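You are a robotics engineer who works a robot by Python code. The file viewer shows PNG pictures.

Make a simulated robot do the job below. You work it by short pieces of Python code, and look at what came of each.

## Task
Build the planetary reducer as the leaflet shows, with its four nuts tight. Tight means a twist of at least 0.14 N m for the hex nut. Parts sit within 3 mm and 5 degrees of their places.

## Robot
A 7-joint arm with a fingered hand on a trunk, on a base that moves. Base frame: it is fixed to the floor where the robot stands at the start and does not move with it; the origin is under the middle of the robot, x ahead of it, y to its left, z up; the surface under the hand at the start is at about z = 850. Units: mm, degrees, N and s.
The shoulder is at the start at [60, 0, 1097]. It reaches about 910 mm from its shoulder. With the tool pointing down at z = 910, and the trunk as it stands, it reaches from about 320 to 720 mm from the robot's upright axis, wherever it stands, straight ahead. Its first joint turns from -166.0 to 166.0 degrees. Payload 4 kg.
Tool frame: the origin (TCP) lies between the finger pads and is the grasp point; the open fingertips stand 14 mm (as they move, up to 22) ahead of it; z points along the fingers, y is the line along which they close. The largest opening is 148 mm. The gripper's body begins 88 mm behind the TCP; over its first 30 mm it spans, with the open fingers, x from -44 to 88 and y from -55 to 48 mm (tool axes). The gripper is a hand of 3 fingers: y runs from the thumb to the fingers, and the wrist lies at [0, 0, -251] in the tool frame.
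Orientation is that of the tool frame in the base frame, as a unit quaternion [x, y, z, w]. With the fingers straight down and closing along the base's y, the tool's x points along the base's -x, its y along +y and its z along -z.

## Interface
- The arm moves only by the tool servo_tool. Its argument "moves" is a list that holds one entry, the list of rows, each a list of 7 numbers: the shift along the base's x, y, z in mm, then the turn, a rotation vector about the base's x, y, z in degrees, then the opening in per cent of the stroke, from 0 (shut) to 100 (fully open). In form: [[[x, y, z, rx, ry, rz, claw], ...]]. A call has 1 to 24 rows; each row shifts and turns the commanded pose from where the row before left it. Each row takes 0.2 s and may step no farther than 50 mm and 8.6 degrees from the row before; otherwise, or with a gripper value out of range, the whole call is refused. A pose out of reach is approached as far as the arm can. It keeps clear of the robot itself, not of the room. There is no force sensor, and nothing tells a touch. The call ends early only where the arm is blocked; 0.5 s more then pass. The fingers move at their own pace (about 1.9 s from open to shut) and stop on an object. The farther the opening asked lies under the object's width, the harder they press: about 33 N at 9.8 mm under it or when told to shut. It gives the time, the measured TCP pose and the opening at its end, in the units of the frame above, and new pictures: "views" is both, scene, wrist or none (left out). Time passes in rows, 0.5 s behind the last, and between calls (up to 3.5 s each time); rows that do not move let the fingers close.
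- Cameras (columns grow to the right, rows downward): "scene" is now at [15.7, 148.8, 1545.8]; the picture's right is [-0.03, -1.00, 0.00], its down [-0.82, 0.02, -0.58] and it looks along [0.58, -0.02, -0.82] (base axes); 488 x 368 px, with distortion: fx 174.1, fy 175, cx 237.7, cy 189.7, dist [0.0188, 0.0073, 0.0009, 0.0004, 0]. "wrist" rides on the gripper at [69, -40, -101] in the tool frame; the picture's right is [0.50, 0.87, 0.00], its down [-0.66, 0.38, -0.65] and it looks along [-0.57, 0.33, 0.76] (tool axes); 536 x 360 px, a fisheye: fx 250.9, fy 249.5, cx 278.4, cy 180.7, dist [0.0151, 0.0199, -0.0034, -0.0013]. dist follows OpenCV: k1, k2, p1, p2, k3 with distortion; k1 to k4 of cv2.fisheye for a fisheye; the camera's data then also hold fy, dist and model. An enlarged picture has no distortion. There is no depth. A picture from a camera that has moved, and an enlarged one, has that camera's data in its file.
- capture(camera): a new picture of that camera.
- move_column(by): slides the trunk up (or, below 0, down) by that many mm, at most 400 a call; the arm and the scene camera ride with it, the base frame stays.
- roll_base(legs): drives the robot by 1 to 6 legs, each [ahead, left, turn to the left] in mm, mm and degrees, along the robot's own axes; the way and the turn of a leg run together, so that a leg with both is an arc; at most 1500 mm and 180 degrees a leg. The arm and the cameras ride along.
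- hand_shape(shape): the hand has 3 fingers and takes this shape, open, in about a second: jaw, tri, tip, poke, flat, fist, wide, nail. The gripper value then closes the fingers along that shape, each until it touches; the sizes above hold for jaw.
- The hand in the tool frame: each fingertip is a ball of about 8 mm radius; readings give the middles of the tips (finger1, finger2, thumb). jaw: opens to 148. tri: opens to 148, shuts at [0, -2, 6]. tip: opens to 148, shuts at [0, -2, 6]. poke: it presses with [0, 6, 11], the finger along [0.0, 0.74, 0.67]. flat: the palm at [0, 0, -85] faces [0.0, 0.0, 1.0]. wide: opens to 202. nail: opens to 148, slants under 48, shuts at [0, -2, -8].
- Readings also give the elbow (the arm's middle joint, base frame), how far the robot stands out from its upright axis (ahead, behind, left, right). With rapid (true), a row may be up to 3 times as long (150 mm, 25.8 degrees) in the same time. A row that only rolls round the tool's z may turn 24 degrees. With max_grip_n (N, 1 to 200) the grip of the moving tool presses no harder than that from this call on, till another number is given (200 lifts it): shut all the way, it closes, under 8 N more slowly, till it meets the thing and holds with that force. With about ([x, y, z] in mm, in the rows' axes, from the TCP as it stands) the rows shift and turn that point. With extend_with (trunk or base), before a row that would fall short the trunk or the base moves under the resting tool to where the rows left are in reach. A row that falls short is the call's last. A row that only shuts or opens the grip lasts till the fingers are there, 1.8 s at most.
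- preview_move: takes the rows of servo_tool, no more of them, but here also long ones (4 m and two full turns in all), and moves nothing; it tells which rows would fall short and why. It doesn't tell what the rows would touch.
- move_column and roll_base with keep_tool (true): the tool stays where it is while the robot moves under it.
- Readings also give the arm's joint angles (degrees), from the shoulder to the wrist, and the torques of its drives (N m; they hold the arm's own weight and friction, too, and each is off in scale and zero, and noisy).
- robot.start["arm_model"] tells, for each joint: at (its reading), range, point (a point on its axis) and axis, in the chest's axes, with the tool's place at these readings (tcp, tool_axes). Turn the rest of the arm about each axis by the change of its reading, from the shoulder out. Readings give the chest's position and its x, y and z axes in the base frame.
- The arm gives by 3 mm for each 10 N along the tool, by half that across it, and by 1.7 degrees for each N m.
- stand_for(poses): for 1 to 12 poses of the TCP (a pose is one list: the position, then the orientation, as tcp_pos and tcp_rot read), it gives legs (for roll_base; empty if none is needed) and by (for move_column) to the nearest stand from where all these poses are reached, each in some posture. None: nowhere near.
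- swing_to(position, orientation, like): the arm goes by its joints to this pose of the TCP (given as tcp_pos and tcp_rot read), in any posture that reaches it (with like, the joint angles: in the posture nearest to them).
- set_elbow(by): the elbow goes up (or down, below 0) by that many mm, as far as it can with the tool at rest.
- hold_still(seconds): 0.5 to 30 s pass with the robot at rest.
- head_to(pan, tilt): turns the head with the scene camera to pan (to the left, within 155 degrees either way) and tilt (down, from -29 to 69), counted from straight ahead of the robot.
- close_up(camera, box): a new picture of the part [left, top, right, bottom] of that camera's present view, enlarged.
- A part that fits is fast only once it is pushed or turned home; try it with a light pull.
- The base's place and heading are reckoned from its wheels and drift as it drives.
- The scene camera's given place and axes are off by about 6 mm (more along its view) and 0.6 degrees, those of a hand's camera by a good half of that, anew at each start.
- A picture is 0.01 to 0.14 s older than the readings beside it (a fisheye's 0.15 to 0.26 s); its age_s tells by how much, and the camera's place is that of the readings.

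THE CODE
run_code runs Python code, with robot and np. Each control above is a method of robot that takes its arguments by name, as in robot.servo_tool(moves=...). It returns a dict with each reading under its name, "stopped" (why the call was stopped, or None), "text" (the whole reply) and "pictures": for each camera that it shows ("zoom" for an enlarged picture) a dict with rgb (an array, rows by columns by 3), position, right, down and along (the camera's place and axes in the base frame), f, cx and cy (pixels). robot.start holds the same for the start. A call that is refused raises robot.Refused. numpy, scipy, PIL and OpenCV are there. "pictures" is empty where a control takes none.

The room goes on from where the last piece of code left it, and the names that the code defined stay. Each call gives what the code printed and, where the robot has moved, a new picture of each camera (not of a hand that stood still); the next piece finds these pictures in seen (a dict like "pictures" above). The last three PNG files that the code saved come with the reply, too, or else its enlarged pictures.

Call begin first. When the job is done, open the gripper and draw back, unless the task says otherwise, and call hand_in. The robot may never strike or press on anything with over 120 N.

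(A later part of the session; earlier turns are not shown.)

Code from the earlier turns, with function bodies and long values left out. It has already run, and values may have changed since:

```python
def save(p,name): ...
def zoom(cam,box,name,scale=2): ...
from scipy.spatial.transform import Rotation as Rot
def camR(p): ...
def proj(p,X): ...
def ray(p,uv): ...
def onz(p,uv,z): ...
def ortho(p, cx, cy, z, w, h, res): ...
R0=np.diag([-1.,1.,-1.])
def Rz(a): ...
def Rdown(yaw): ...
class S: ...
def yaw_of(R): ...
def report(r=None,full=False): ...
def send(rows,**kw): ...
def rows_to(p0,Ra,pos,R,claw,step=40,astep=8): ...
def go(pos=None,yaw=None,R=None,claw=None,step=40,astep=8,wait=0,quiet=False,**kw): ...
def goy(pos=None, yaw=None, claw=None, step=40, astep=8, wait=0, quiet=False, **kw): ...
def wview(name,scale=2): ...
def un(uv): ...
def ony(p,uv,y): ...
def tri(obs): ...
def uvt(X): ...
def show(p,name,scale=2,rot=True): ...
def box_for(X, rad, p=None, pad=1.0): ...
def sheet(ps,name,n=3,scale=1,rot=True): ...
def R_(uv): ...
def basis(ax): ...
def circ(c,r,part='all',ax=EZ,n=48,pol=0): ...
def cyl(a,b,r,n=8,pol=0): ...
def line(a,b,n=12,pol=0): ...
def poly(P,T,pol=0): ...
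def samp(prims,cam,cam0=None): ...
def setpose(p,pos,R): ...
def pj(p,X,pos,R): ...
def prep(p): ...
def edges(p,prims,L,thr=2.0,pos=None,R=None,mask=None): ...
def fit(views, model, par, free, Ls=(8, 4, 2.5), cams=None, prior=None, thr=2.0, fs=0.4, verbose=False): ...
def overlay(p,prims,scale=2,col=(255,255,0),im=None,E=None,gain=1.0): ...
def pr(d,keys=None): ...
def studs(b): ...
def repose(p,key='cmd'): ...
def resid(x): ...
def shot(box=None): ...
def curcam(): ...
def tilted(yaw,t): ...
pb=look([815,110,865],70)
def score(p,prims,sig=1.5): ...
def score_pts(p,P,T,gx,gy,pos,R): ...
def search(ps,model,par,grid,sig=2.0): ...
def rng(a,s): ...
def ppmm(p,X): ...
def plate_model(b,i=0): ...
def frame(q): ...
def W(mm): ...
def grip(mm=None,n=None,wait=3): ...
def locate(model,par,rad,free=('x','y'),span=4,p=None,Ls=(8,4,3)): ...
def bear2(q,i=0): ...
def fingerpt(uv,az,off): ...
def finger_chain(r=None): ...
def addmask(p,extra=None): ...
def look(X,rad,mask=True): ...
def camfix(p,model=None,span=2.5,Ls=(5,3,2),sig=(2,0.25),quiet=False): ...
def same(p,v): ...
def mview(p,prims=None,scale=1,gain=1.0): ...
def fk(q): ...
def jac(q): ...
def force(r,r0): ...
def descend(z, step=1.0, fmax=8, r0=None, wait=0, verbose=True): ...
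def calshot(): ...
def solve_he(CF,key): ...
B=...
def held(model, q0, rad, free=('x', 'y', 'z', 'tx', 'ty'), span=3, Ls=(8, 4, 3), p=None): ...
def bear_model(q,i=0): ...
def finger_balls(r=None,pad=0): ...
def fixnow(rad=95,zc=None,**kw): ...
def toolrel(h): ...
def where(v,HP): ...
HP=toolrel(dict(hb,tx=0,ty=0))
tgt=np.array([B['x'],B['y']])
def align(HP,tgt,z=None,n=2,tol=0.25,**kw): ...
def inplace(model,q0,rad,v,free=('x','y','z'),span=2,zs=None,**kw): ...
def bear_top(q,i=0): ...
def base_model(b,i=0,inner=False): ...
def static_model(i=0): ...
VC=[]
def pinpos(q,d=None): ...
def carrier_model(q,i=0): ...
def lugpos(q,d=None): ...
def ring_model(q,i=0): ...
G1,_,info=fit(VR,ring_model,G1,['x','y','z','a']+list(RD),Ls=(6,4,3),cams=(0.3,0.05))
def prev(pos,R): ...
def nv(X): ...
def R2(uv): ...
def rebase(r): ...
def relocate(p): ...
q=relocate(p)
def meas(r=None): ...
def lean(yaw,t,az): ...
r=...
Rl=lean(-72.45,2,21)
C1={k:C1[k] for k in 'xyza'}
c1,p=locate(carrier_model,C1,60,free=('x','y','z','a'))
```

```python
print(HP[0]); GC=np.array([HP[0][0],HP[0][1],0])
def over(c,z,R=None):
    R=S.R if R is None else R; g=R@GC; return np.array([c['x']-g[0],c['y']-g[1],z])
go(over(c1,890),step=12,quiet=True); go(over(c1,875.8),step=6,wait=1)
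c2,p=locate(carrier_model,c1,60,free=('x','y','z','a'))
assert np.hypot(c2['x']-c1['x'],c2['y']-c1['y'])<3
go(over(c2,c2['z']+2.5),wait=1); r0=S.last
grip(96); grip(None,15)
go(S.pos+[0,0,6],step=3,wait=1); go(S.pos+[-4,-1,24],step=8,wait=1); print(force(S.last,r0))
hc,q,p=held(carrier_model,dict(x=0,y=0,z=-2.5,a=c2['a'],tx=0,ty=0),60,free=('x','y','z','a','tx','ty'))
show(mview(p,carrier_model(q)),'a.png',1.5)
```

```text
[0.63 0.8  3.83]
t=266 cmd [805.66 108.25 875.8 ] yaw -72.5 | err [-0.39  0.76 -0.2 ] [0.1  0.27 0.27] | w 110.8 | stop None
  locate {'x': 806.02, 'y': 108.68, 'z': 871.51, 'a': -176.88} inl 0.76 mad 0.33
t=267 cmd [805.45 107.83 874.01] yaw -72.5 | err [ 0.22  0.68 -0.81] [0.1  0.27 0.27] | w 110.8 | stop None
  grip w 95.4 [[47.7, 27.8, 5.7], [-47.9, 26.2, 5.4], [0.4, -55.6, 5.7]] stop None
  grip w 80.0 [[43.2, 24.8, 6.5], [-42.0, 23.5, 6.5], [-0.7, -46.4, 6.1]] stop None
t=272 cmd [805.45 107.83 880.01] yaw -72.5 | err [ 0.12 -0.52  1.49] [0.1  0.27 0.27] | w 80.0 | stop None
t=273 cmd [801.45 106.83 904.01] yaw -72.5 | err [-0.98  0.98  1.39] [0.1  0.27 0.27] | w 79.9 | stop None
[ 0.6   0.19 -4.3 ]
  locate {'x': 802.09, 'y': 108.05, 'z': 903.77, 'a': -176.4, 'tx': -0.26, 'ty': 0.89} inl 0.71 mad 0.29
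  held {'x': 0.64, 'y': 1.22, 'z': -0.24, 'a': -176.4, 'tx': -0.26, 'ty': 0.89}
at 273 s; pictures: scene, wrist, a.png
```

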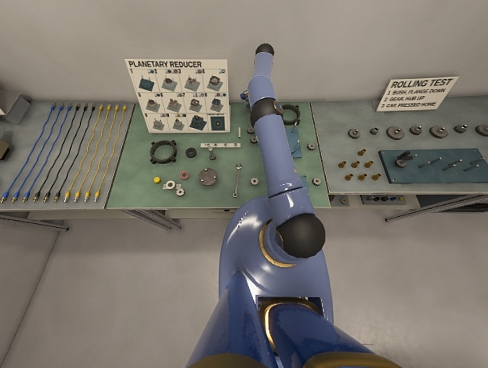

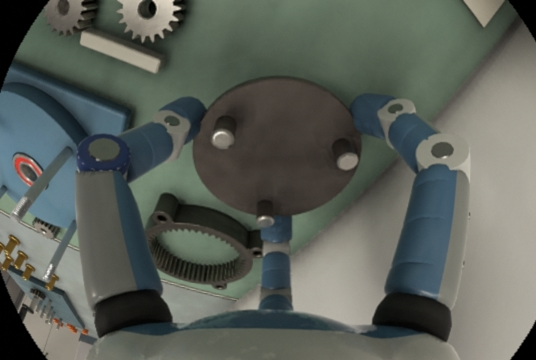

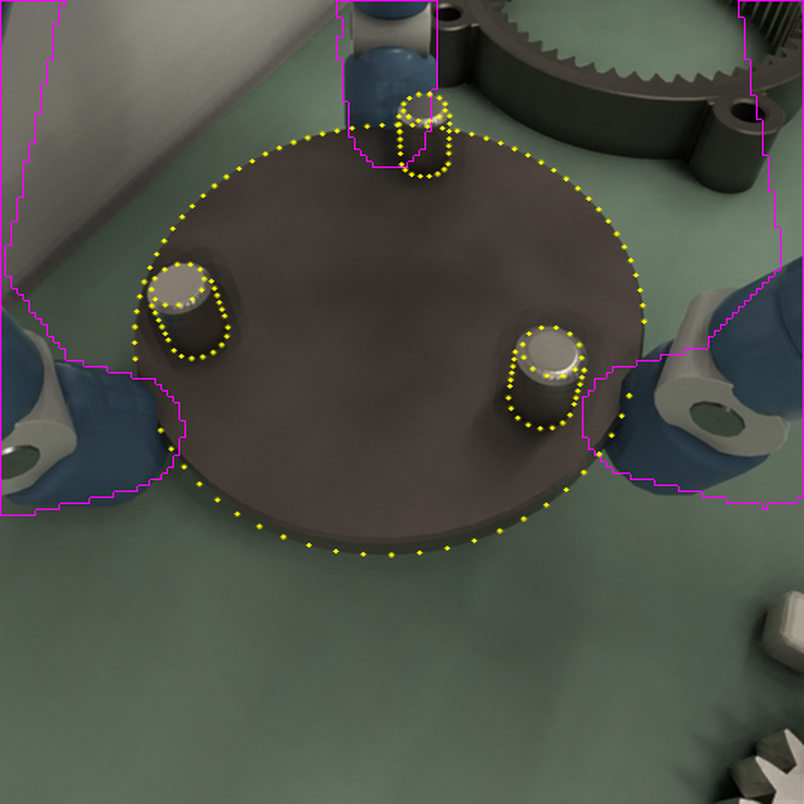

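```python
pH=p
CD=dict(Rc=43.8,th=5.6,Rpin=33.0,rp=4.9,hp=13.4,rpt=3.9,chp=1.0,ce=0.3)
def carrier_model(q,i=0,top=True):
    d=dict(CD); d.update({k:q[k] for k in CD if k in q}); c,R=frame(q); ax=R[:,2]
    M=[circ(c-d['ce']*ax,d['Rc'],(80,280),n=50,ax=ax),circ(c-(d['th']-d['ce'])*ax,d['Rc'],(-60,60),n=24,ax=ax)]
    for P in pinpos(q,d): M+=[circ(P+d['hp']*ax,d['rpt'],n=14,ax=ax),circ(P+(d['hp']-d['chp'])*ax,d['rp'],(-110,110),n=10,ax=ax),cyl(P+2*ax,P+(d['hp']-2)*ax,d['rp'],n=6),circ(P,d['rp'],'near',n=8,ax=ax)]
    return M
pb2=repose(pb); qb=search(pb2,carrier_model,C1,dict(y=rng(5,0.5),z=rng(5,0.5)),2.5)
qb,_,info=fit([pb2],carrier_model,dict(qb,tx=0,ty=0),['x','y','z','a','ty'],Ls=(6,4,3)); pr(qb)
def multi(q,i):
    d=dict(q); d.update({k[:-1]:v for k,v in q.items() if k[-1]==str(i)}); return carrier_model(d)
par=dict(CD); views=[pb2,VC[0],VC[1],pH]; fr=[]
for i,qq in enumerate([qb,C1,C1,q]):
    for k in ('x','y','z','a','tx','ty'): par[k+str(i)]=qq.get(k,0); fr.append(k+str(i))
pri={k+str(i):(0,0.2) for k in ('tx','ty') for i in range(3)}
par,_,info=fit(views,multi,par,fr+['Rc','th','rp','hp','rpt','chp'],Ls=(3,2.5,2),prior=pri); pr(par); print(info['inl'],info['mad'],{k:info['sd'][k] for k in ('tx3','ty3','x3','y3','z3')})
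CD.update({k:par[k] for k in CD})
c,R=frame({k[:-1]:v for k,v in par.items() if k[-1]=='0'})
im=mview(pb2,multi(par,0)+[circ(c-R[:,2]*17,9.8,'near',n=16),circ(c-R[:,2]*22,9,'near',n=16)],2,gain=1.6)
show(im[200:900],'a.png',1); show(mview(pH,multi(par,3),2,gain=1.5),'b.png',1)
```

```text
{'x': 805.49, 'y': 107.22, 'z': 873.34, 'a': -176.64, 'tx': 0.0, 'ty': -0.53}
{'Rc': 43.76, 'th': 5.95, 'Rpin': 33.0, 'rp': 4.96, 'hp': 13.45, 'rpt': 4.09, 'chp': 0.98, 'ce': 0.3, 'x0': 805.88, 'y0': 107.27, 'z0': 873.32, 'a0': -176.59, 'tx0': 0.13, 'ty0': -0.33, 'x1': 804.88, 'y1': 108.48, 'z1': 872.53, 'a1': -176.66, 'tx1': 0.01, 'ty1': 0.12, 'x2': 804.41, 'y2': 108.68, 'z2': 873.29, 'a2': -176.59, 'tx2': 0.16, 'ty2': 0.17, 'x3': 802.08, 'y3': 108.06, 'z3': 903.94, 'a3': -176.35, 'tx3': -0.23, 'ty3': 0.93}
[0.8155339805825242, 0.8689320388349514, 0.8446601941747572, 0.7281553398058253] [0.30585115719588424, 0.19651276119462296, 0.16400189140300242, 0.21260152930770404] {'tx3': np.float64(0.06), 'ty3': np.float64(0.067), 'x3': np.float64(0.034), 'y3': np.float64(0.032), 'z3': np.float64(0.063)}
at 273 s; pictures: a.png, b.png
```

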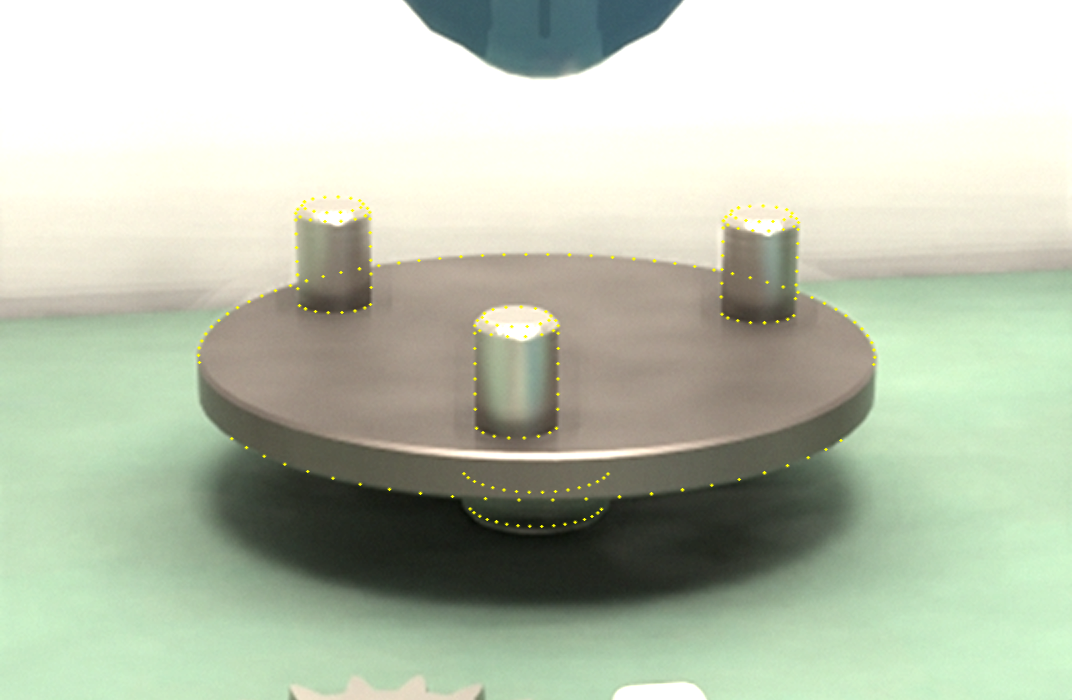

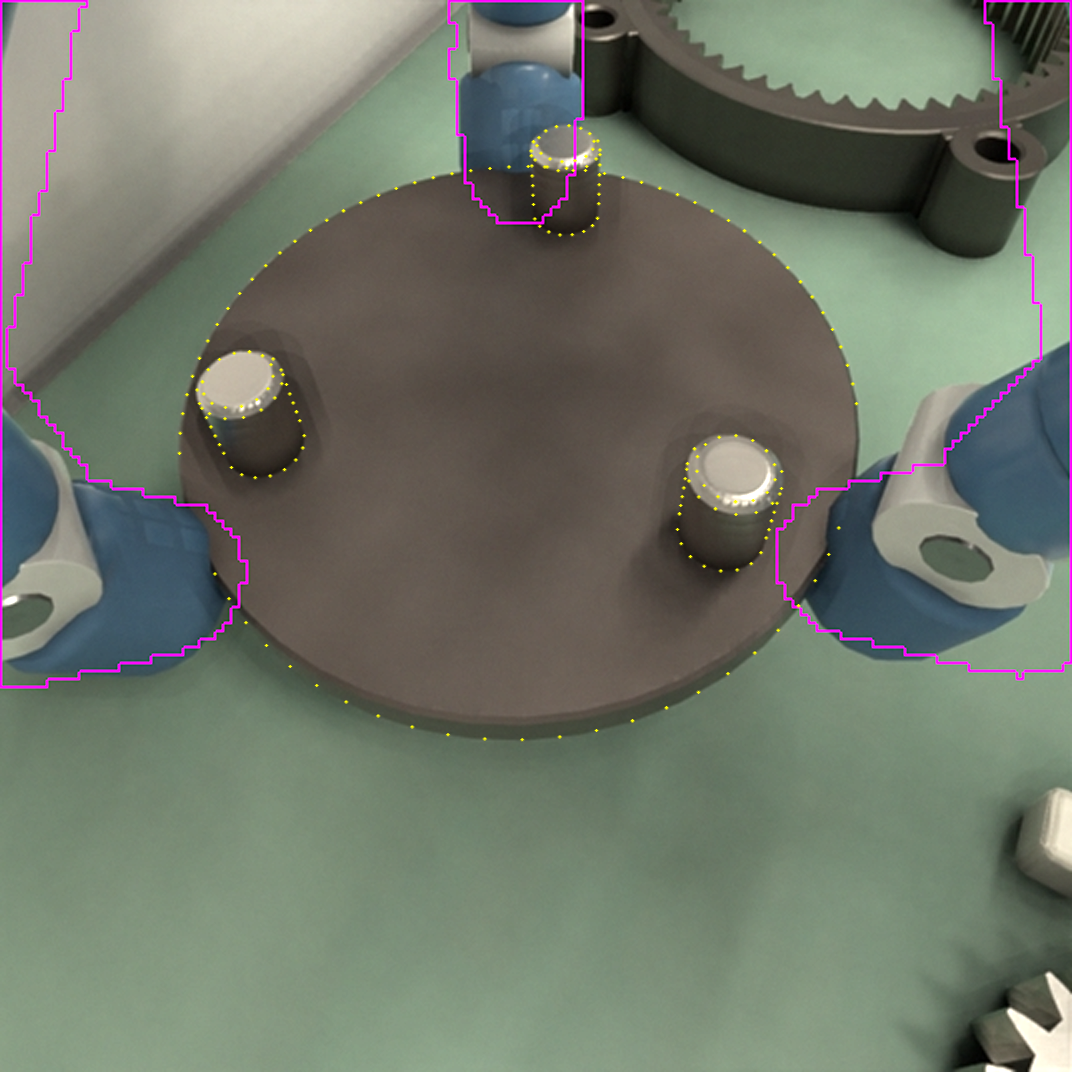

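```python
src=r'''
def part_to(HP,c,Rp,**kw):
    # command the hand so that the held part gets place c and axes Rp (as the commands go)
    R=Rp@HP[1].T; return go(np.asarray(c,float)-R@HP[0],R=R,**kw)
def part_cmd(HP): return S.pos+S.R@HP[0],S.R@HP[1]
def yawp(R): return np.degrees(np.arctan2(R[1,0]-R[0,1],R[0,0]+R[1,1]))
def tiltp(R): return np.degrees(np.array([-R[1,2],R[0,2]]))
def wrap(a,per=360): return (a+per/2)%per-per/2
def align2(HP,tgt,z=None,a=None,per=360,n=2,tol=0.3,atol=0.3,ttol=0.4,step=10,**kw):
    if z is not None:
        c,R=part_cmd(HP); go(S.pos+[0,0,z-c[2]],step=step,wait=1,quiet=True)
    for k in range(n+1):
        v=fixnow(quiet=True,**kw); c,R=where(v,HP); e=np.asarray(tgt)[:2]-c[:2]; t=tiltp(R); ea=0 if a is None else wrap(a-yawp(R),per)
        print('  part z %.2f'%c[2],'off',-e,'tilt',t,'yaw %.2f err %.2f'%(yawp(R),-ea),'tool-cmd',v['tool'][0]-S.pos,'inl %.2f mad %.2f'%v['q_'])
        if (np.linalg.norm(e)<tol and abs(ea)<atol and np.linalg.norm(t)<ttol) or k==n: break
        if np.linalg.norm(e)>6 or np.linalg.norm(t)>5: raise RuntimeError('large offset')
        if np.linalg.norm(t)<ttol*0.6: t=t*0
        cc,Rc=part_cmd(HP); D=Rot.from_rotvec([-t[0],-t[1],ea],degrees=True).as_matrix()
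        part_to(HP,cc+[e[0],e[1],0],D@Rc,wait=1,quiet=True)
    return v,c,R
def camfix(p,model=None,span=2.5,Ls=(5,3,2),sig=(2,0.25),quiet=False):
    model=model or static_model; M=model(); best=(-1,None)
    P,T,I=samp(M,np.asarray(p['position'],float)); score(p,M,1.5); gx,gy=p['_g1.5']; R=camR(p)
    for dx in rng(span,0.5):
        for dy in rng(span,0.5):
            for dz in (-1.6,0,1.6):
                pos=p['position']+np.array([dx,dy,dz]); s=score_pts(p,P,T,gx,gy,pos,R)
                if s>best[0]: best=(s,pos)
    _,(v,),info=fit([setpose(p,best[1],R)],lambda q,i:M,{},[],Ls=Ls,cams=sig)
    t,Rt=p['cmd']; Rtool=camR(v)@S.cR.T; ttool=v['position']-Rtool@S.ct; v['tool']=(ttool,Rtool); v['q_']=(info['inl'][0],info['mad'][0])
    if not quiet: print('  camfix: tool-cmd',ttool-t,Rot.from_matrix(Rtool@Rt.T).as_rotvec(degrees=True),'inl %.2f mad %.2f'%v['q_'])
    return v
def syncyaw():
    S.yaw=S.yaw+wrap(yaw_of(S.R)-S.yaw)
def discballs(R,z0,z1,n=14,rb=6):
    # balls that cover a held disc (tool frame)
    out=[]
    for z in np.linspace(z0,z1,max(2,int((z1-z0)/6)+1)):
        for r in np.arange(R-rb+1.5,-1,-rb*1.2):
            m=max(1,int(2*np.pi*max(r,0)/(rb*1.0)))
            out+=[[r*np.cos(t),r*np.sin(t),z,rb] for t in np.linspace(0,2*np.pi,m,endpoint=False)]
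    return np.array(out)
'''
open('vis.py','a').write(src); exec(src)
qh={k[:-1]:v for k,v in par.items() if k[-1]=='3'}
def rel(q): h=dict(q); h['x']-=S.pos[0]; h['y']-=S.pos[1]; h['z']-=S.pos[2]; return h
HP=toolrel(rel(qh)); a0=qh['a']
go([790,100,985],step=20); 
part_to(HP,[B['x'],B['y'],985],Rz(a0),step=25)
part_to(HP,[B['x'],B['y'],935],Rz(a0),step=15,wait=2); syncyaw()
c,R=part_cmd(HP); q,p=locate(carrier_model,dict(x=c[0],y=c[1],z=c[2],a=a0,tx=0,ty=0),60,free=('x','y','z','a','tx','ty'),span=1.5,Ls=(5,3,2)); print(c)
HP=toolrel(rel(q))
S.heldballs=np.vstack([discballs(44,2,5),[[*(HP[0]+HP[1]@[33*np.cos(t),33*np.sin(t),h]),7] for t in (0,2.094,4.189) for h in (5,11)]])
S.extra=lambda:[]
v,c,R=align2(HP,tgt,n=1)
show(mview(v,static_model()),'a.png',1.5)
```

```text
t=274 cmd [790. 100. 985.] yaw -72.5 | err [-0.84  1.12  0.7 ] [0.1  0.27 0.27] | w 79.9 | stop None
t=276 cmd [666.62 -65.67 985.05] yaw -72.4 | err [-1.05 -0.41  0.85] [0.25 0.36 0.12] | w 79.7 | stop None
t=278 cmd [666.62 -65.67 935.05] yaw -72.4 | err [-1.85 -0.41  0.75] [-0.09  0.47  0.02] | w 79.7 | stop None
  locate {'x': 667.12, 'y': -64.38, 'z': 935.24, 'a': -176.23, 'tx': -0.34, 'ty': 0.85} inl 0.74 mad 0.18
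[667.25 -64.44 935.  ]
  part z 936.01 off [-2.11 -0.27] tilt [-0.3   1.32] yaw -176.28 err 0.00 tool-cmd [-1.99 -0.33  0.78] inl 0.48 mad 0.25
  part z 936.34 off [0.32 0.2 ] tilt [0.04 0.07] yaw -176.33 err 0.00 tool-cmd [-1.67 -0.13  1.11] inl 0.47 mad 0.30
at 278 s; pictures: scene, wrist, a.png
```

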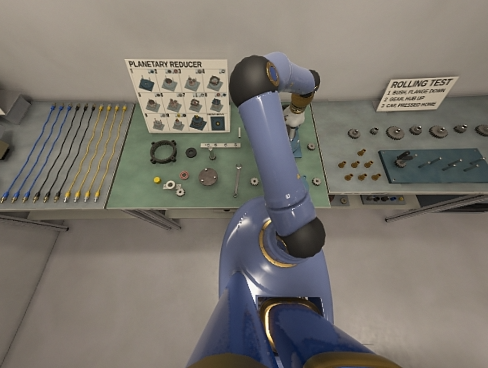

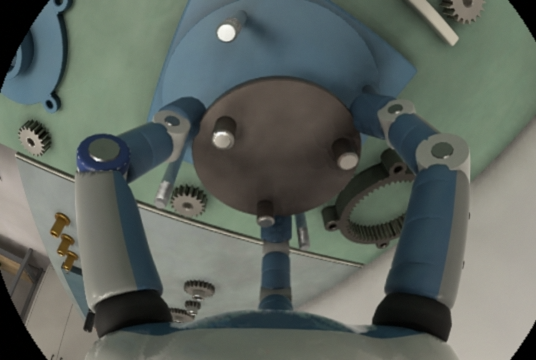

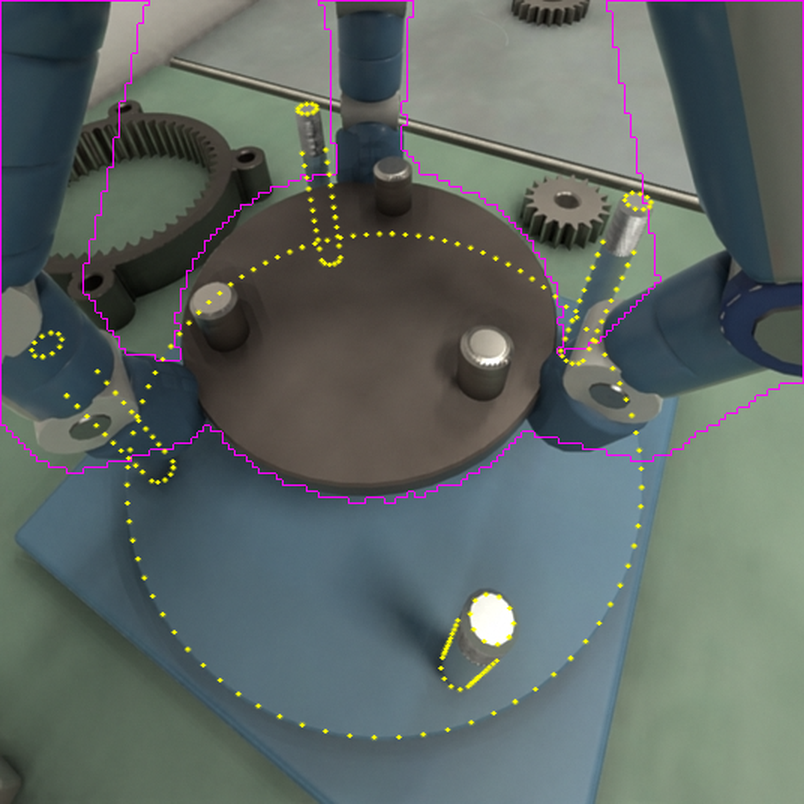

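```python
src=r'''
def pose_of(c,R):
    a=yawp(R); rv=Rot.from_matrix(R@Rz(-a)).as_rotvec(degrees=True); return dict(x=c[0],y=c[1],z=c[2],a=a+rv[2],tx=rv[0],ty=rv[1])
def refit(span=1.0,Ls=(5,3,2)):
    # S.H: dict(model,rad,free,HP)
    H=S.H; q0=pose_of(*part_cmd(H['HP'])); p=look([q0['x'],q0['y'],q0['z']+H.get('dz',0)],H['rad']); k=ppmm(p,[q0['x'],q0['y'],q0['z']])
    q=search(p,H['model'],q0,dict(x=rng(span,0.5),y=rng(span,0.5)),max(1.5,0.4*k)) if span else q0
    q,_,info=fit([p],H['model'],q,list(H['free']),Ls=Ls,prior=H.get('prior',lambda q:None)(q0))
    new=toolrel(rel(q)); d=S.R@(new[0]-H['HP'][0]); dr=Rot.from_matrix(S.R@new[1]@H['HP'][1].T@S.R.T).as_rotvec(degrees=True)
    print('  in hand: moved',d,dr,'inl %.2f mad %.2f'%(info['inl'][0],info['mad'][0])); H['HP']=new; H['p']=p; H['q']=q; return q
def align3(tgt,z=None,a=None,per=360,n=2,tol=0.3,atol=0.3,ttol=0.4,step=10,re=True,**kw):
    H=S.H
    if z is not None:
        c,R=part_cmd(H['HP']); go(S.pos+[0,0,z-c[2]],step=step,wait=1,quiet=True)
    for k in range(n+1):
        if re and k==0 or re=='all': refit()
        HP=H['HP']; v=fixnow(quiet=True,**kw); c,R=where(v,HP); e=np.asarray(tgt)[:2]-c[:2]; t=tiltp(R); ea=0 if a is None else wrap(a-yawp(R),per)
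        print('  part z %.2f'%c[2],'off',-e,'tilt',t,'yaw %.2f err %.2f'%(yawp(R),-ea),'tool-cmd',v['tool'][0]-S.pos,'inl %.2f mad %.2f'%v['q_'])
        if (np.linalg.norm(e)<tol and abs(ea)<atol and np.linalg.norm(t)<ttol) or k==n: break
        if np.linalg.norm(e)>6 or np.linalg.norm(t)>6: raise RuntimeError('large offset')
        if np.linalg.norm(t)<ttol*0.6: t=t*0
        cc,Rc=part_cmd(HP); D=Rot.from_rotvec([-t[0],-t[1],ea],degrees=True).as_matrix()
        part_to(HP,cc+[e[0],e[1],0],D@Rc,wait=1,quiet=True)
    syncyaw(); S.v=v; return v,c,R
'''
open('vis.py','a').write(src); exec(src)
S.H=dict(model=carrier_model,rad=60,free=('x','y','z','a','tx','ty'),HP=HP)
tgtb=np.array([667.45,-64.45])
v,c,R=align3(tgtb,n=0)
v,c,R=align3(tgtb,z=907,n=2)
print('hand tilt',tiltp(S.R@R0))
sheet([mview(v,static_model()),mview(S.H['p'],carrier_model(S.H['q']),gain=1.4)],'a.png',scale=1.3)
```

```text
in hand: moved [-0.    0.03  0.04] [ 0.01 -0.03  0.  ] inl 0.72 mad 0.17
  part z 936.39 off [0.12 0.25] tilt [0.05 0.04] yaw -176.33 err 0.00 tool-cmd [-1.66 -0.13  1.12] inl 0.47 mad 0.30
  in hand: moved [-0.03 -0.    0.01] [-0.09  0.16 -0.01] inl 0.73 mad 0.19
  part z 908.37 off [-0.05  0.58] tilt [0.05 0.11] yaw -176.28 err 0.00 tool-cmd [-1.8   0.21  1.35] inl 0.51 mad 0.17
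  part z 907.25 off [-0.04  0.75] tilt [0.06 0.04] yaw -176.28 err 0.00 tool-cmd [-1.84  0.96  0.24] inl 0.50 mad 0.22
  part z 908.09 off [-0.49 -0.42] tilt [0.05 0.02] yaw -176.29 err 0.00 tool-cmd [-2.33  0.54  1.08] inl 0.49 mad 0.23
hand tilt [ 1.24 -4.12]
at 281 s; pictures: scene, wrist, a.png
```

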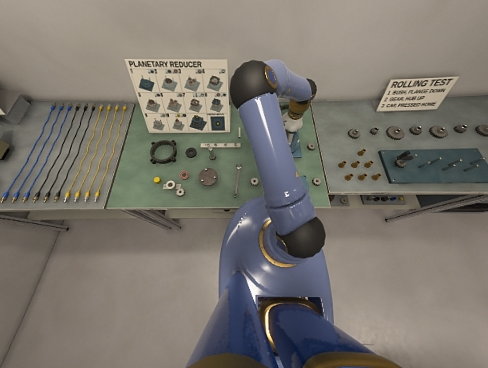

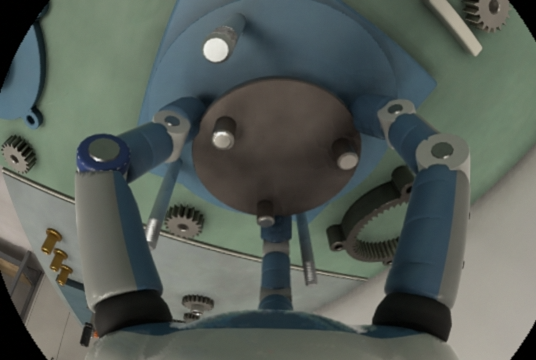

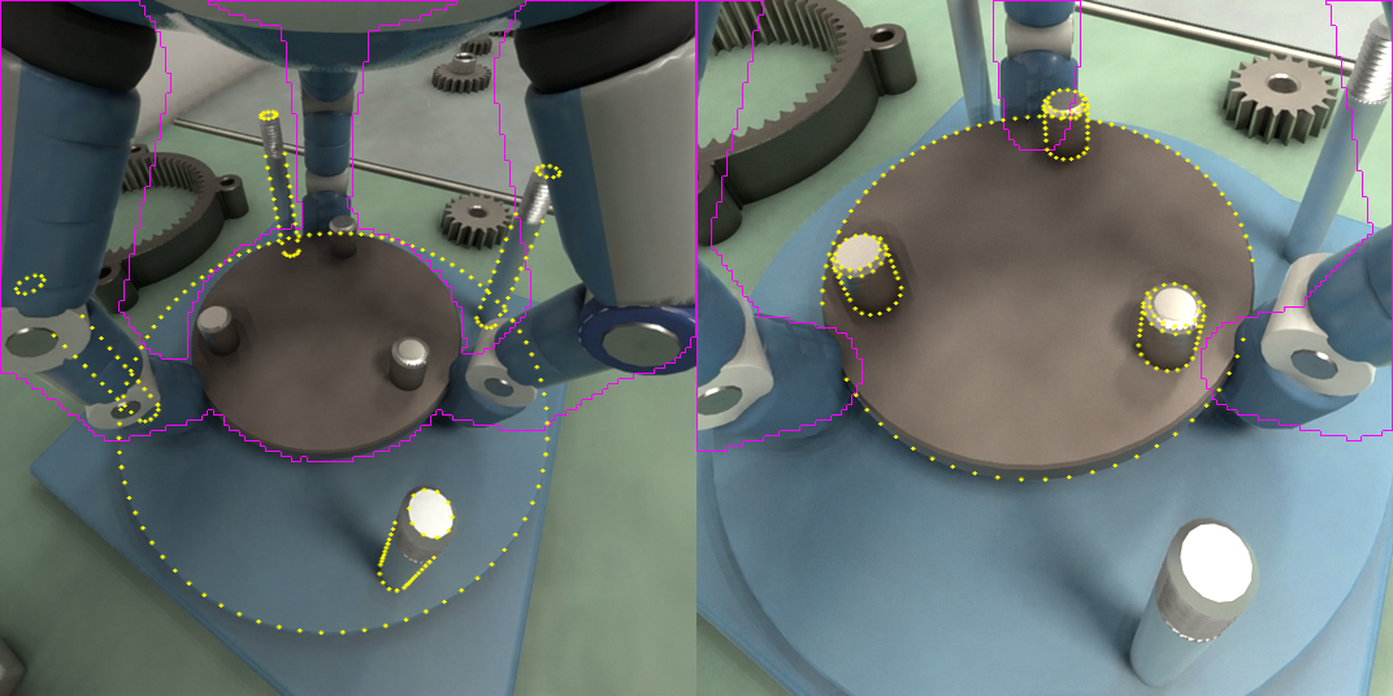

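```python
go(S.pos+[0.3,0.25,-1.5],wait=1,quiet=True); r0=S.last
hit=descend(897.0,1.2,4,r0=r0)
v,c,R=align3(tgtb,n=0)
```

```text
z 904.1 err [-1.05  1.1   0.35] F [-0.4  0.3  1.3] w 79.6
   z 902.9 err [-0.35  1.5   0.45] F [-0.3  0.2  1.4] w 79.6
   z 901.7 err [-0.75 -0.2   1.15] F [-0.3  0.4  1.4] w 79.6
   z 900.5 err [-1.15  0.1   2.05] F [-0.3  0.5  0.2] w 79.6
   z 899.3 err [-1.55  1.4   0.95] F [0.  0.5 1.1] w 79.2
   z 898.1 err [-1.25  1.1   1.75] F [-1.   0.5  1.8] w 79.2
   z 897.0 err [0.45 0.3  0.9 ] F [-0.8  0.7  1.1] w 79.2
  in hand: moved [-0.1  -0.11 -0.04] [ 0.12  0.4  -0.1 ] inl 0.72 mad 0.21
  part z 899.33 off [-0.04 -0.59] tilt [0.19 0.45] yaw -176.40 err 0.00 tool-cmd [-2.08  0.22  2.12] inl 0.55 mad 0.20
at 285 s; pictures: scene, wrist, 366_zoom.png, 367_zoom.png
```

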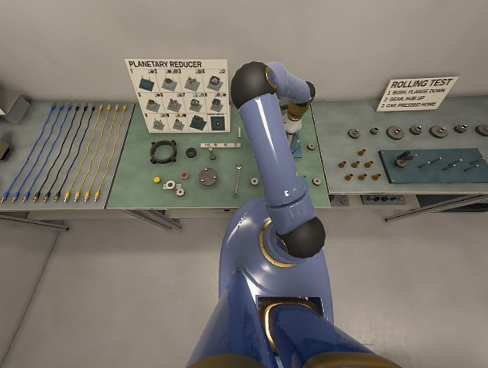

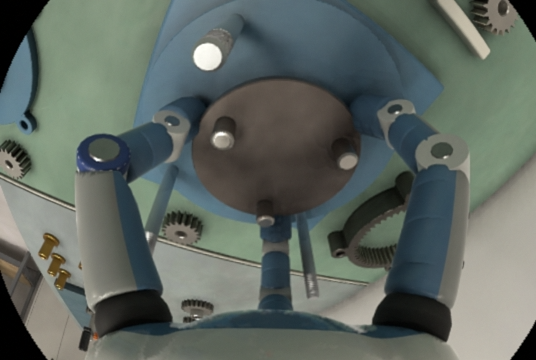

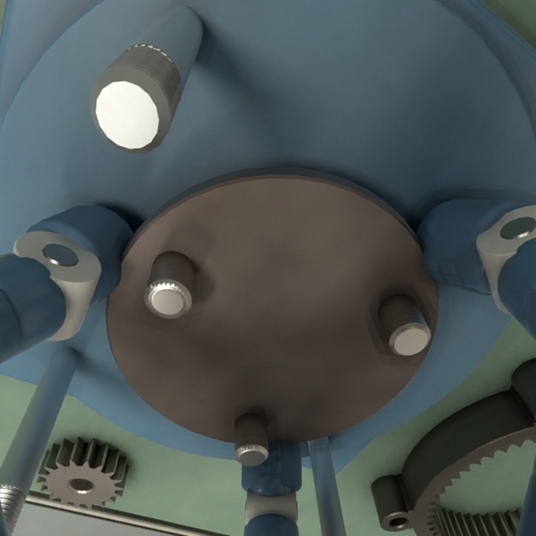

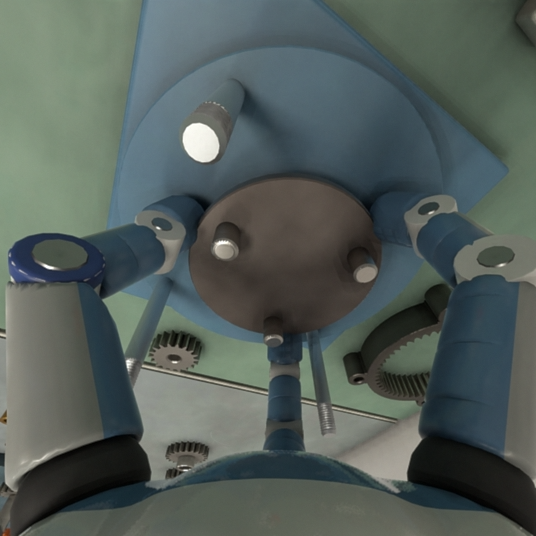

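```python
hit=descend(892.0,1.0,4,r0=r0)
if hit: go(S.pos+[0,0,0.8],quiet=True)
grip(94); go(S.pos+[0,0,45],step=10,quiet=True); goy([B['x'],B['y'],975],yaw=-72.45,wait=1)
S.heldballs=None
v=fixnow()
K1,p=inplace(carrier_model,dict(x=B['x'],y=B['y'],z=887.5,a=-176.4,tx=0,ty=0),58,v,free=('x','y','z','a','tx','ty'),zs=rng(6,1))
show(mview(p,carrier_model(K1),gain=1.3),'a.png',1)
```

```text
z 896.0 err [0.05 0.2  1.4 ] F [-1.1  0.1  4.9] w 79.3
  grip w 96.1 [[48.1, 27.8, 5.8], [-47.4, 28.1, 6.2], [-0.1, -57.7, 6.4]] stop None
t=290 cmd [667.25 -64.44 975.  ] yaw -72.5 | err [-0.29  2.26  0.9 ] [0.04 0.25 0.02] | w 95.4 | stop None
  camfix: tool-cmd [-2.29 -0.14  1.41] [ 0.14  0.24 -0.08] inl 0.78 mad 0.17
  locate {'x': 667.76, 'y': -64.49, 'z': 888.01, 'a': -177.82, 'tx': -0.33, 'ty': 0.58} inl 0.86 mad 0.31
at 291 s; pictures: scene, wrist, a.png
```

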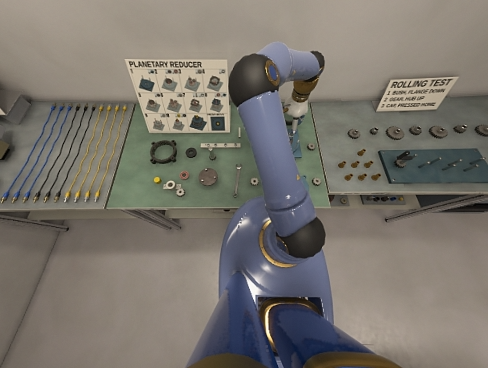

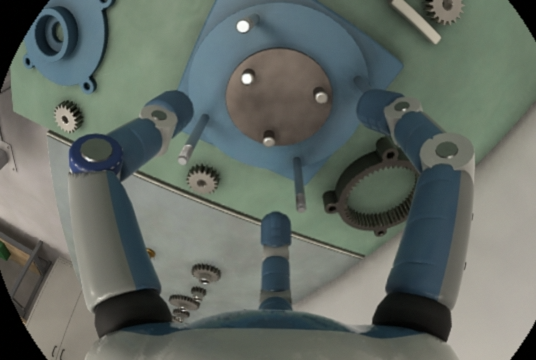

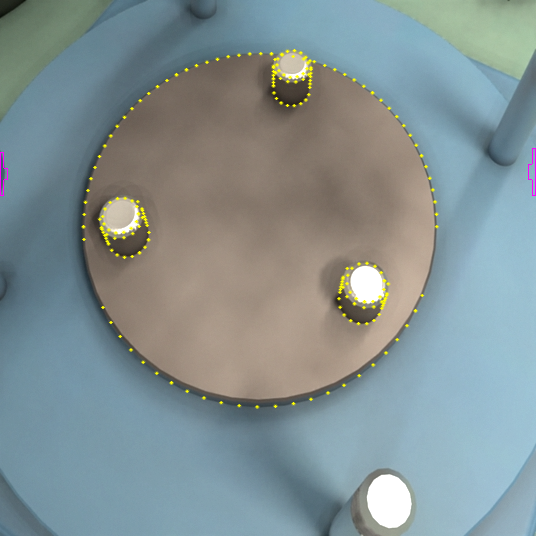

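```python
def carrier_static(K): 
    M=carrier_model(K); return M[:1]
S.extra=lambda:[]
goy([670,-195,1000],yaw=-12.45,claw=W(60))
goy([668,-200,915],wait=2)
pg=look([672,-205,858],32); 
goy([640,-200,905],wait=2)
pg2=look([672,-205,858],32)
sheet([pg,pg2],'a.png',scale=1.4)
```

```text
t=293 cmd [ 670. -195. 1000.] yaw -12.4 | err [-0.94  0.72 -0.8 ] [-0.1   0.13  0.28] | w 58.9 | stop None
t=294 cmd [ 668. -200.  915.] yaw -12.4 | err [-0.94  0.52 -1.1 ] [-0.2   0.25  0.05] | w 58.9 | stop None
t=295 cmd [ 640. -200.  905.] yaw -12.4 | err [-1.84 -0.68 -1.2 ] [-0.22  0.14  0.05] | w 58.9 | stop None
at 295 s; pictures: scene, wrist, a.png
```

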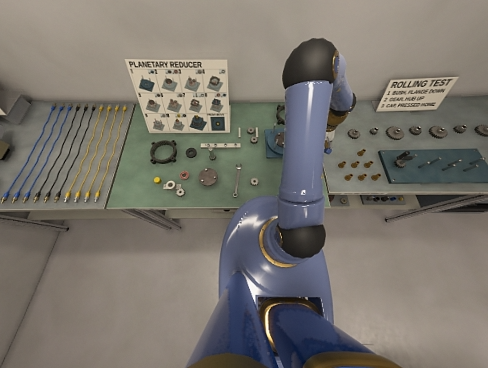

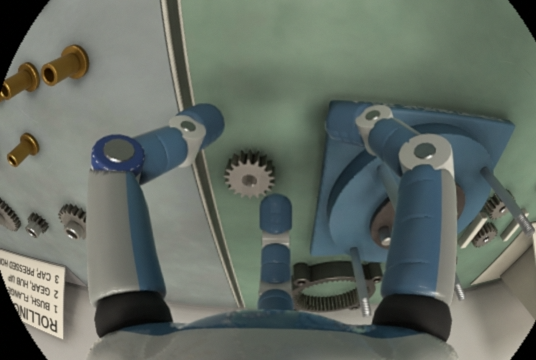

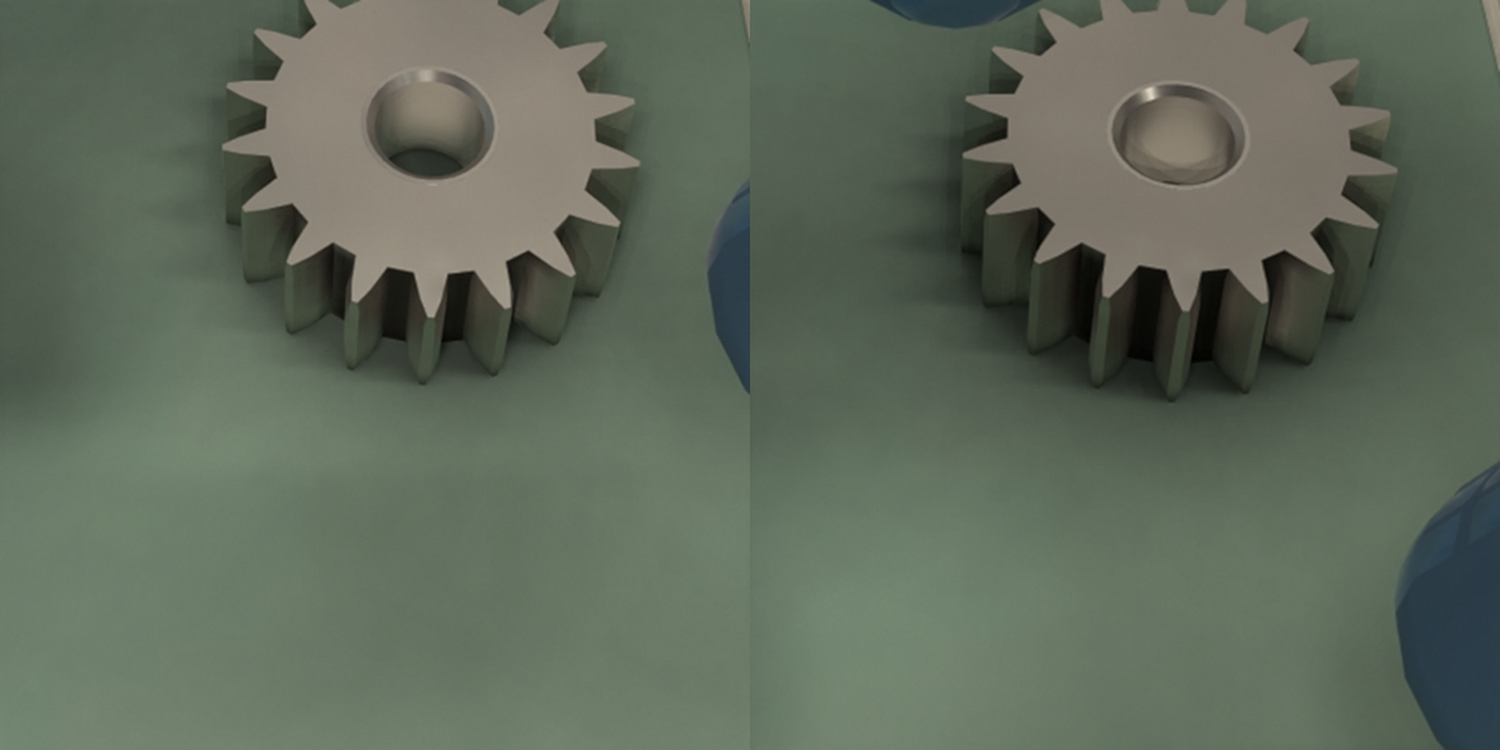

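```python
src=r'''
def teeth(c,R,N,prof,z=0,sel=None,root=None):
    # prof: list of (radius, half width); flanks of the N teeth; tooth 0 lies along the part's x
    P=[];T=[]
    for k in range(N):
        if sel is not None and not sel(k): continue
        Q=R@Rz(360*k/N)
        for sg in (1,-1):
            for (r0,w0),(r1,w1) in zip(prof[:-1],prof[1:]):
                a=np.array([r0,sg*w0,z]); b=np.array([r1,sg*w1,z]); t=(b-a)/np.linalg.norm(b-a)
                P.append(c+Q@((a+b)/2)); T.append(Q@t*sg)
        if root:
            Q2=Q@Rz(180/N); P.append(c+Q2@np.array([root,0,z])); T.append(Q2@np.array([0,1.,0]))
    return poly(np.array(P),np.array(T))
_tc={}
def teeth_fast(c,R,N,prof,z=0,root=None):
    key=(N,tuple(map(tuple,prof)),z,root)
    if key not in _tc:
        if len(_tc)>2000: _tc.clear()
        _tc[key]=teeth(np.zeros(3),np.eye(3),N,prof,z,None,root)
    t=_tc[key]; return poly(c+t['P']@R.T,t['T']@R.T)
PD=dict(rr=15.8,w0=1.4,w1=1.0,w2=0.35,rb=6.3,rt=19.9,h=14.0)
def planet_model(q,i=0):
    d=dict(PD); d.update({k:q[k] for k in PD if k in q}); c,R=frame(q)
    f=lambda r: float(np.polyval(np.polyfit([16,18,20],[d['w0'],d['w1'],d['w2']],2),r)) if any(k in q for k in ('w0','w1','w2')) else float(np.polyval(PD_c,r))
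    prof=[(r,round(f(r),6)) for r in (16.3,17.3,18.3,19.3)]
    return [teeth_fast(c,R,18,prof,0,d['rr']),circ(c,d['rb'],n=24,ax=R[:,2])]
PD_c=np.polyfit([16,18,20],[PD['w0'],PD['w1'],PD['w2']],2)
def find_gear(p,q0,model=None,span=4,per=20,free=('x','y','z','a'),quiet=False):
    model=model or planet_model
    q=search(p,model,q0,dict(x=rng(span,0.7),y=rng(span,0.7),a=np.arange(0,per,per/8)),max(1.5,0.45*ppmm(p,[q0['x'],q0['y'],q0['z']])))
    q,_,info=fit([p],model,q,list(free),Ls=(5,3,2))
    if not quiet: print('  gear',{k:round(float(q[k]),2) for k in free},'inl %.2f mad %.2f'%(info['inl'][0],info['mad'][0]))
    q['inl']=info['inl'][0]; return q
def chain_for(w):
    rt=w/2+8; return finger_chain(dict(fingertips=[[rt*np.cos(np.radians(a)),rt*np.sin(np.radians(a)),6] for a in (30,150,270)]))
def hand_pts(w):
    Bs=[]
    for ch in chain_for(w):
        for a,b,ra,rb in ((ch[0],ch[1],10.5,10.5),(ch[1],ch[2],9.5,9.5),(ch[2],ch[3]+[0,0,1],10,8.5)):
            for s in np.linspace(0,1,9): Bs.append(np.r_[a+s*(b-a),ra+s*(rb-ra)])
    Bs.append(np.r_[S.ct+[4,-2,-8],22]); Bs.append([0,0,-130,48])
    return np.array(Bs)
def clearance(pos,R,ws,obs):
    # obs: (x,y,r,ztop) upright cylinders
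    best=(1e9,None)
    for w in ws:
        Bs=hand_pts(w); X=np.asarray(pos)+Bs[:,:3]@R.T
        for o in obs:
            dh=np.maximum(np.hypot(X[:,0]-o[0],X[:,1]-o[1])-o[2],0); dv=np.maximum(X[:,2]-o[3],0); d=(np.hypot(dh,dv)-Bs[:,3]).min()
            if d<best[0]: best=(round(float(d),1),tuple(np.round(o[:2])))
    return best
def stud_obs(): return [(s[0],s[1],4,B['zt']) for s in studs(B)]
def plate_obs():
    a=np.radians(B['a']); ex=np.array([np.cos(a),np.sin(a)]); ey=np.array([-ex[1],ex[0]]); c=np.array([B['x'],B['y']])
    o=[(B['x'],B['y'],B['Rd'],B['zd'])]
    for s in np.linspace(-80,80,17):
        for d,e in ((ex,ey),(-ex,ey),(ey,ex),(-ey,ex)): o.append((*(c+d*80+e*s),5.5,863))
    return o
'''
open('vis.py','a').write(src); exec(src)
X=onz(pg2,R_([[(1178-750)/1.4,135/1.4]]),864.4)[0]; print(X)
g=find_gear(pg2,dict(x=X[0],y=X[1],z=864.4,a=0),span=2)
def two(q,i):
    d=dict(q); d.update({k[:-1]:v for k,v in q.items() if k[-1]==str(i) and k[0]!='w'}); return planet_model(d)
g0=find_gear(pg,g,span=2)
pg3=look([g['x'],g['y'],858],28)
g3=find_gear(pg3,g,span=1)
gg,_,info=fit([pg3],planet_model,dict(g3,**PD),['x','y','a','rr','w0','w1','w2','rb'],Ls=(3,2)); pr(gg); print(info['inl'])
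c,R=frame(gg)
M=planet_model(gg)+[poly(np.array([c+R@Rz(20*k)@[20,0,z] for k in range(18) for z in (0,-14)]),np.zeros((36,3)))]
show(mview(pg3,M,2),'a.png',1)
```

```text
[ 690.45 -205.51  864.4 ]
  gear {'x': 693.46, 'y': -205.1, 'z': 861.1, 'a': 14.91} inl 0.80 mad 0.19
  gear {'x': 692.2, 'y': -205.02, 'z': 861.41, 'a': 14.91} inl 0.72 mad 0.19
  gear {'x': 693.66, 'y': -205.12, 'z': 860.8, 'a': 14.91} inl 0.85 mad 0.22
{'x': 693.66, 'y': -205.12, 'z': 860.8, 'a': 14.91, 'inl': 0.85, 'rr': 15.78, 'w0': 1.4, 'w1': 1.0, 'w2': 0.35, 'rb': 6.14, 'rt': 19.9, 'h': 14.0}
[1.0]
at 295 s; pictures: a.png
```

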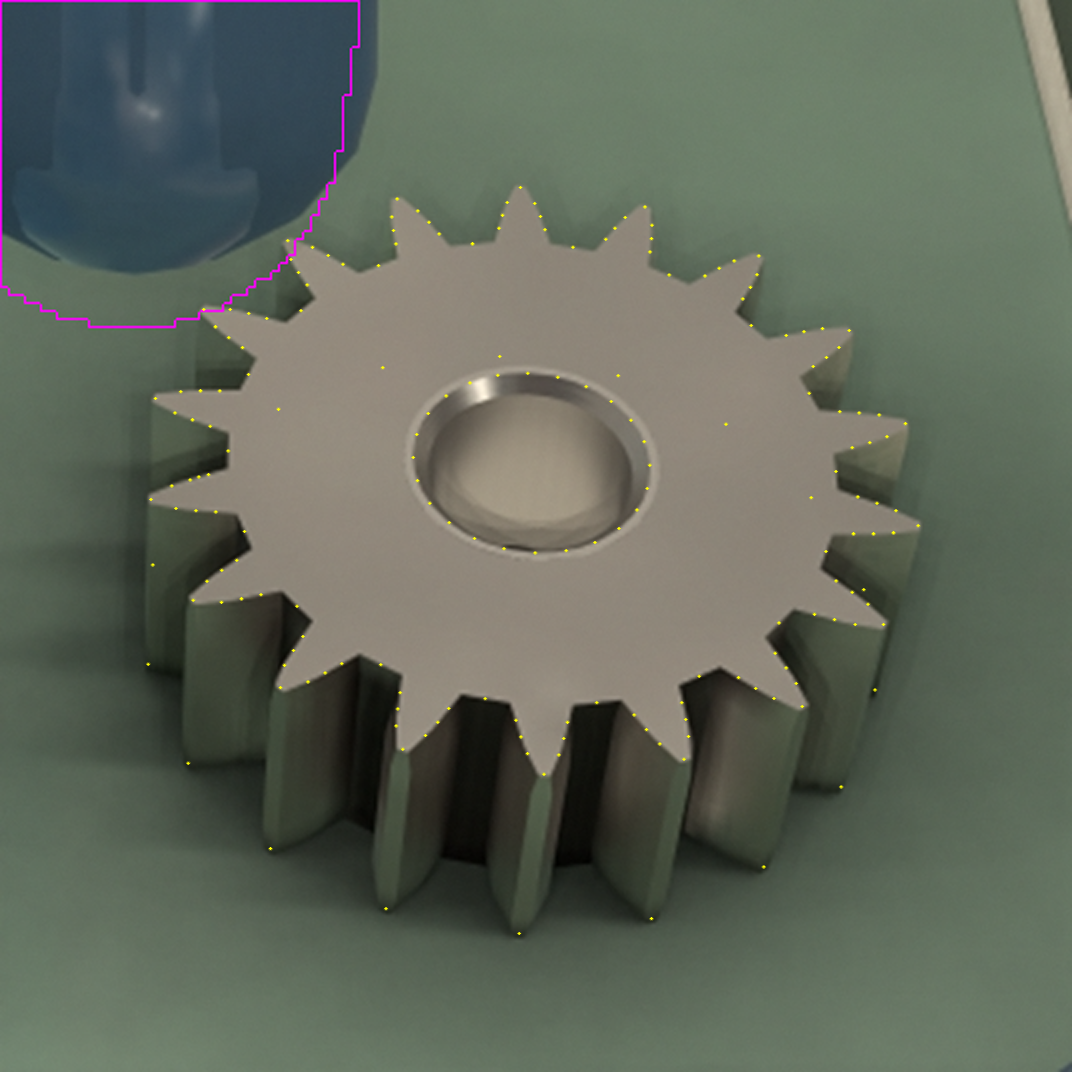

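```python
PD=dict(rr=15.5,w0=1.32,w1=0.89,w2=0.2,rb=6.03,rt=19.6,h=13.8); PD_c=np.polyfit([15.7,17.66,19.62],[1.37,0.98,0.34],2)
def planet_model(q,i=0):
    c,R=frame(q); prof=[(r,round(float(np.polyval(PD_c,r)),4)) for r in (16.0,17.0,18.0,19.0)]
    return [teeth_fast(c,R,18,prof,0,PD['rr']),circ(c,PD['rb'],n=24,ax=R[:,2])]
goy([640,-200,990],claw=100)
goy([760,-120,990],yaw=-12.45); goy([790,-75,960],wait=2)
pr1=look([851.6,-54.7,865],82)
G1={k:G1[k] for k in 'xyza'}
g1,_=locate(ring_model,G1,0,free=('x','y','z','a'),p=pr1)
o=ortho(pr1,g1['x'],g1['y'],g1['z'],165,165,0.16)
show(np.clip(o*2.0,0,255),'a.png',1,False)
```

```text
t=296 cmd [ 640. -200.  990.] yaw -12.4 | err [-1.54  0.42  0.1 ] [-0.22  0.14  0.05] | w 131.4 | stop None
t=297 cmd [ 760. -120.  990.] yaw -12.4 | err [-1.54  1.42 -0.1 ] [-0.29  0.49  0.05] | w 145.4 | stop None
t=298 cmd [790. -75. 960.] yaw -12.4 | err [-1.54 -0.08  0.  ] [-0.19  0.37  0.05] | w 145.4 | stop None
  locate {'x': 854.7, 'y': -53.37, 'z': 874.71, 'a': 149.12} inl 0.73 mad 0.37
at 298 s; pictures: scene, wrist, a.png
```

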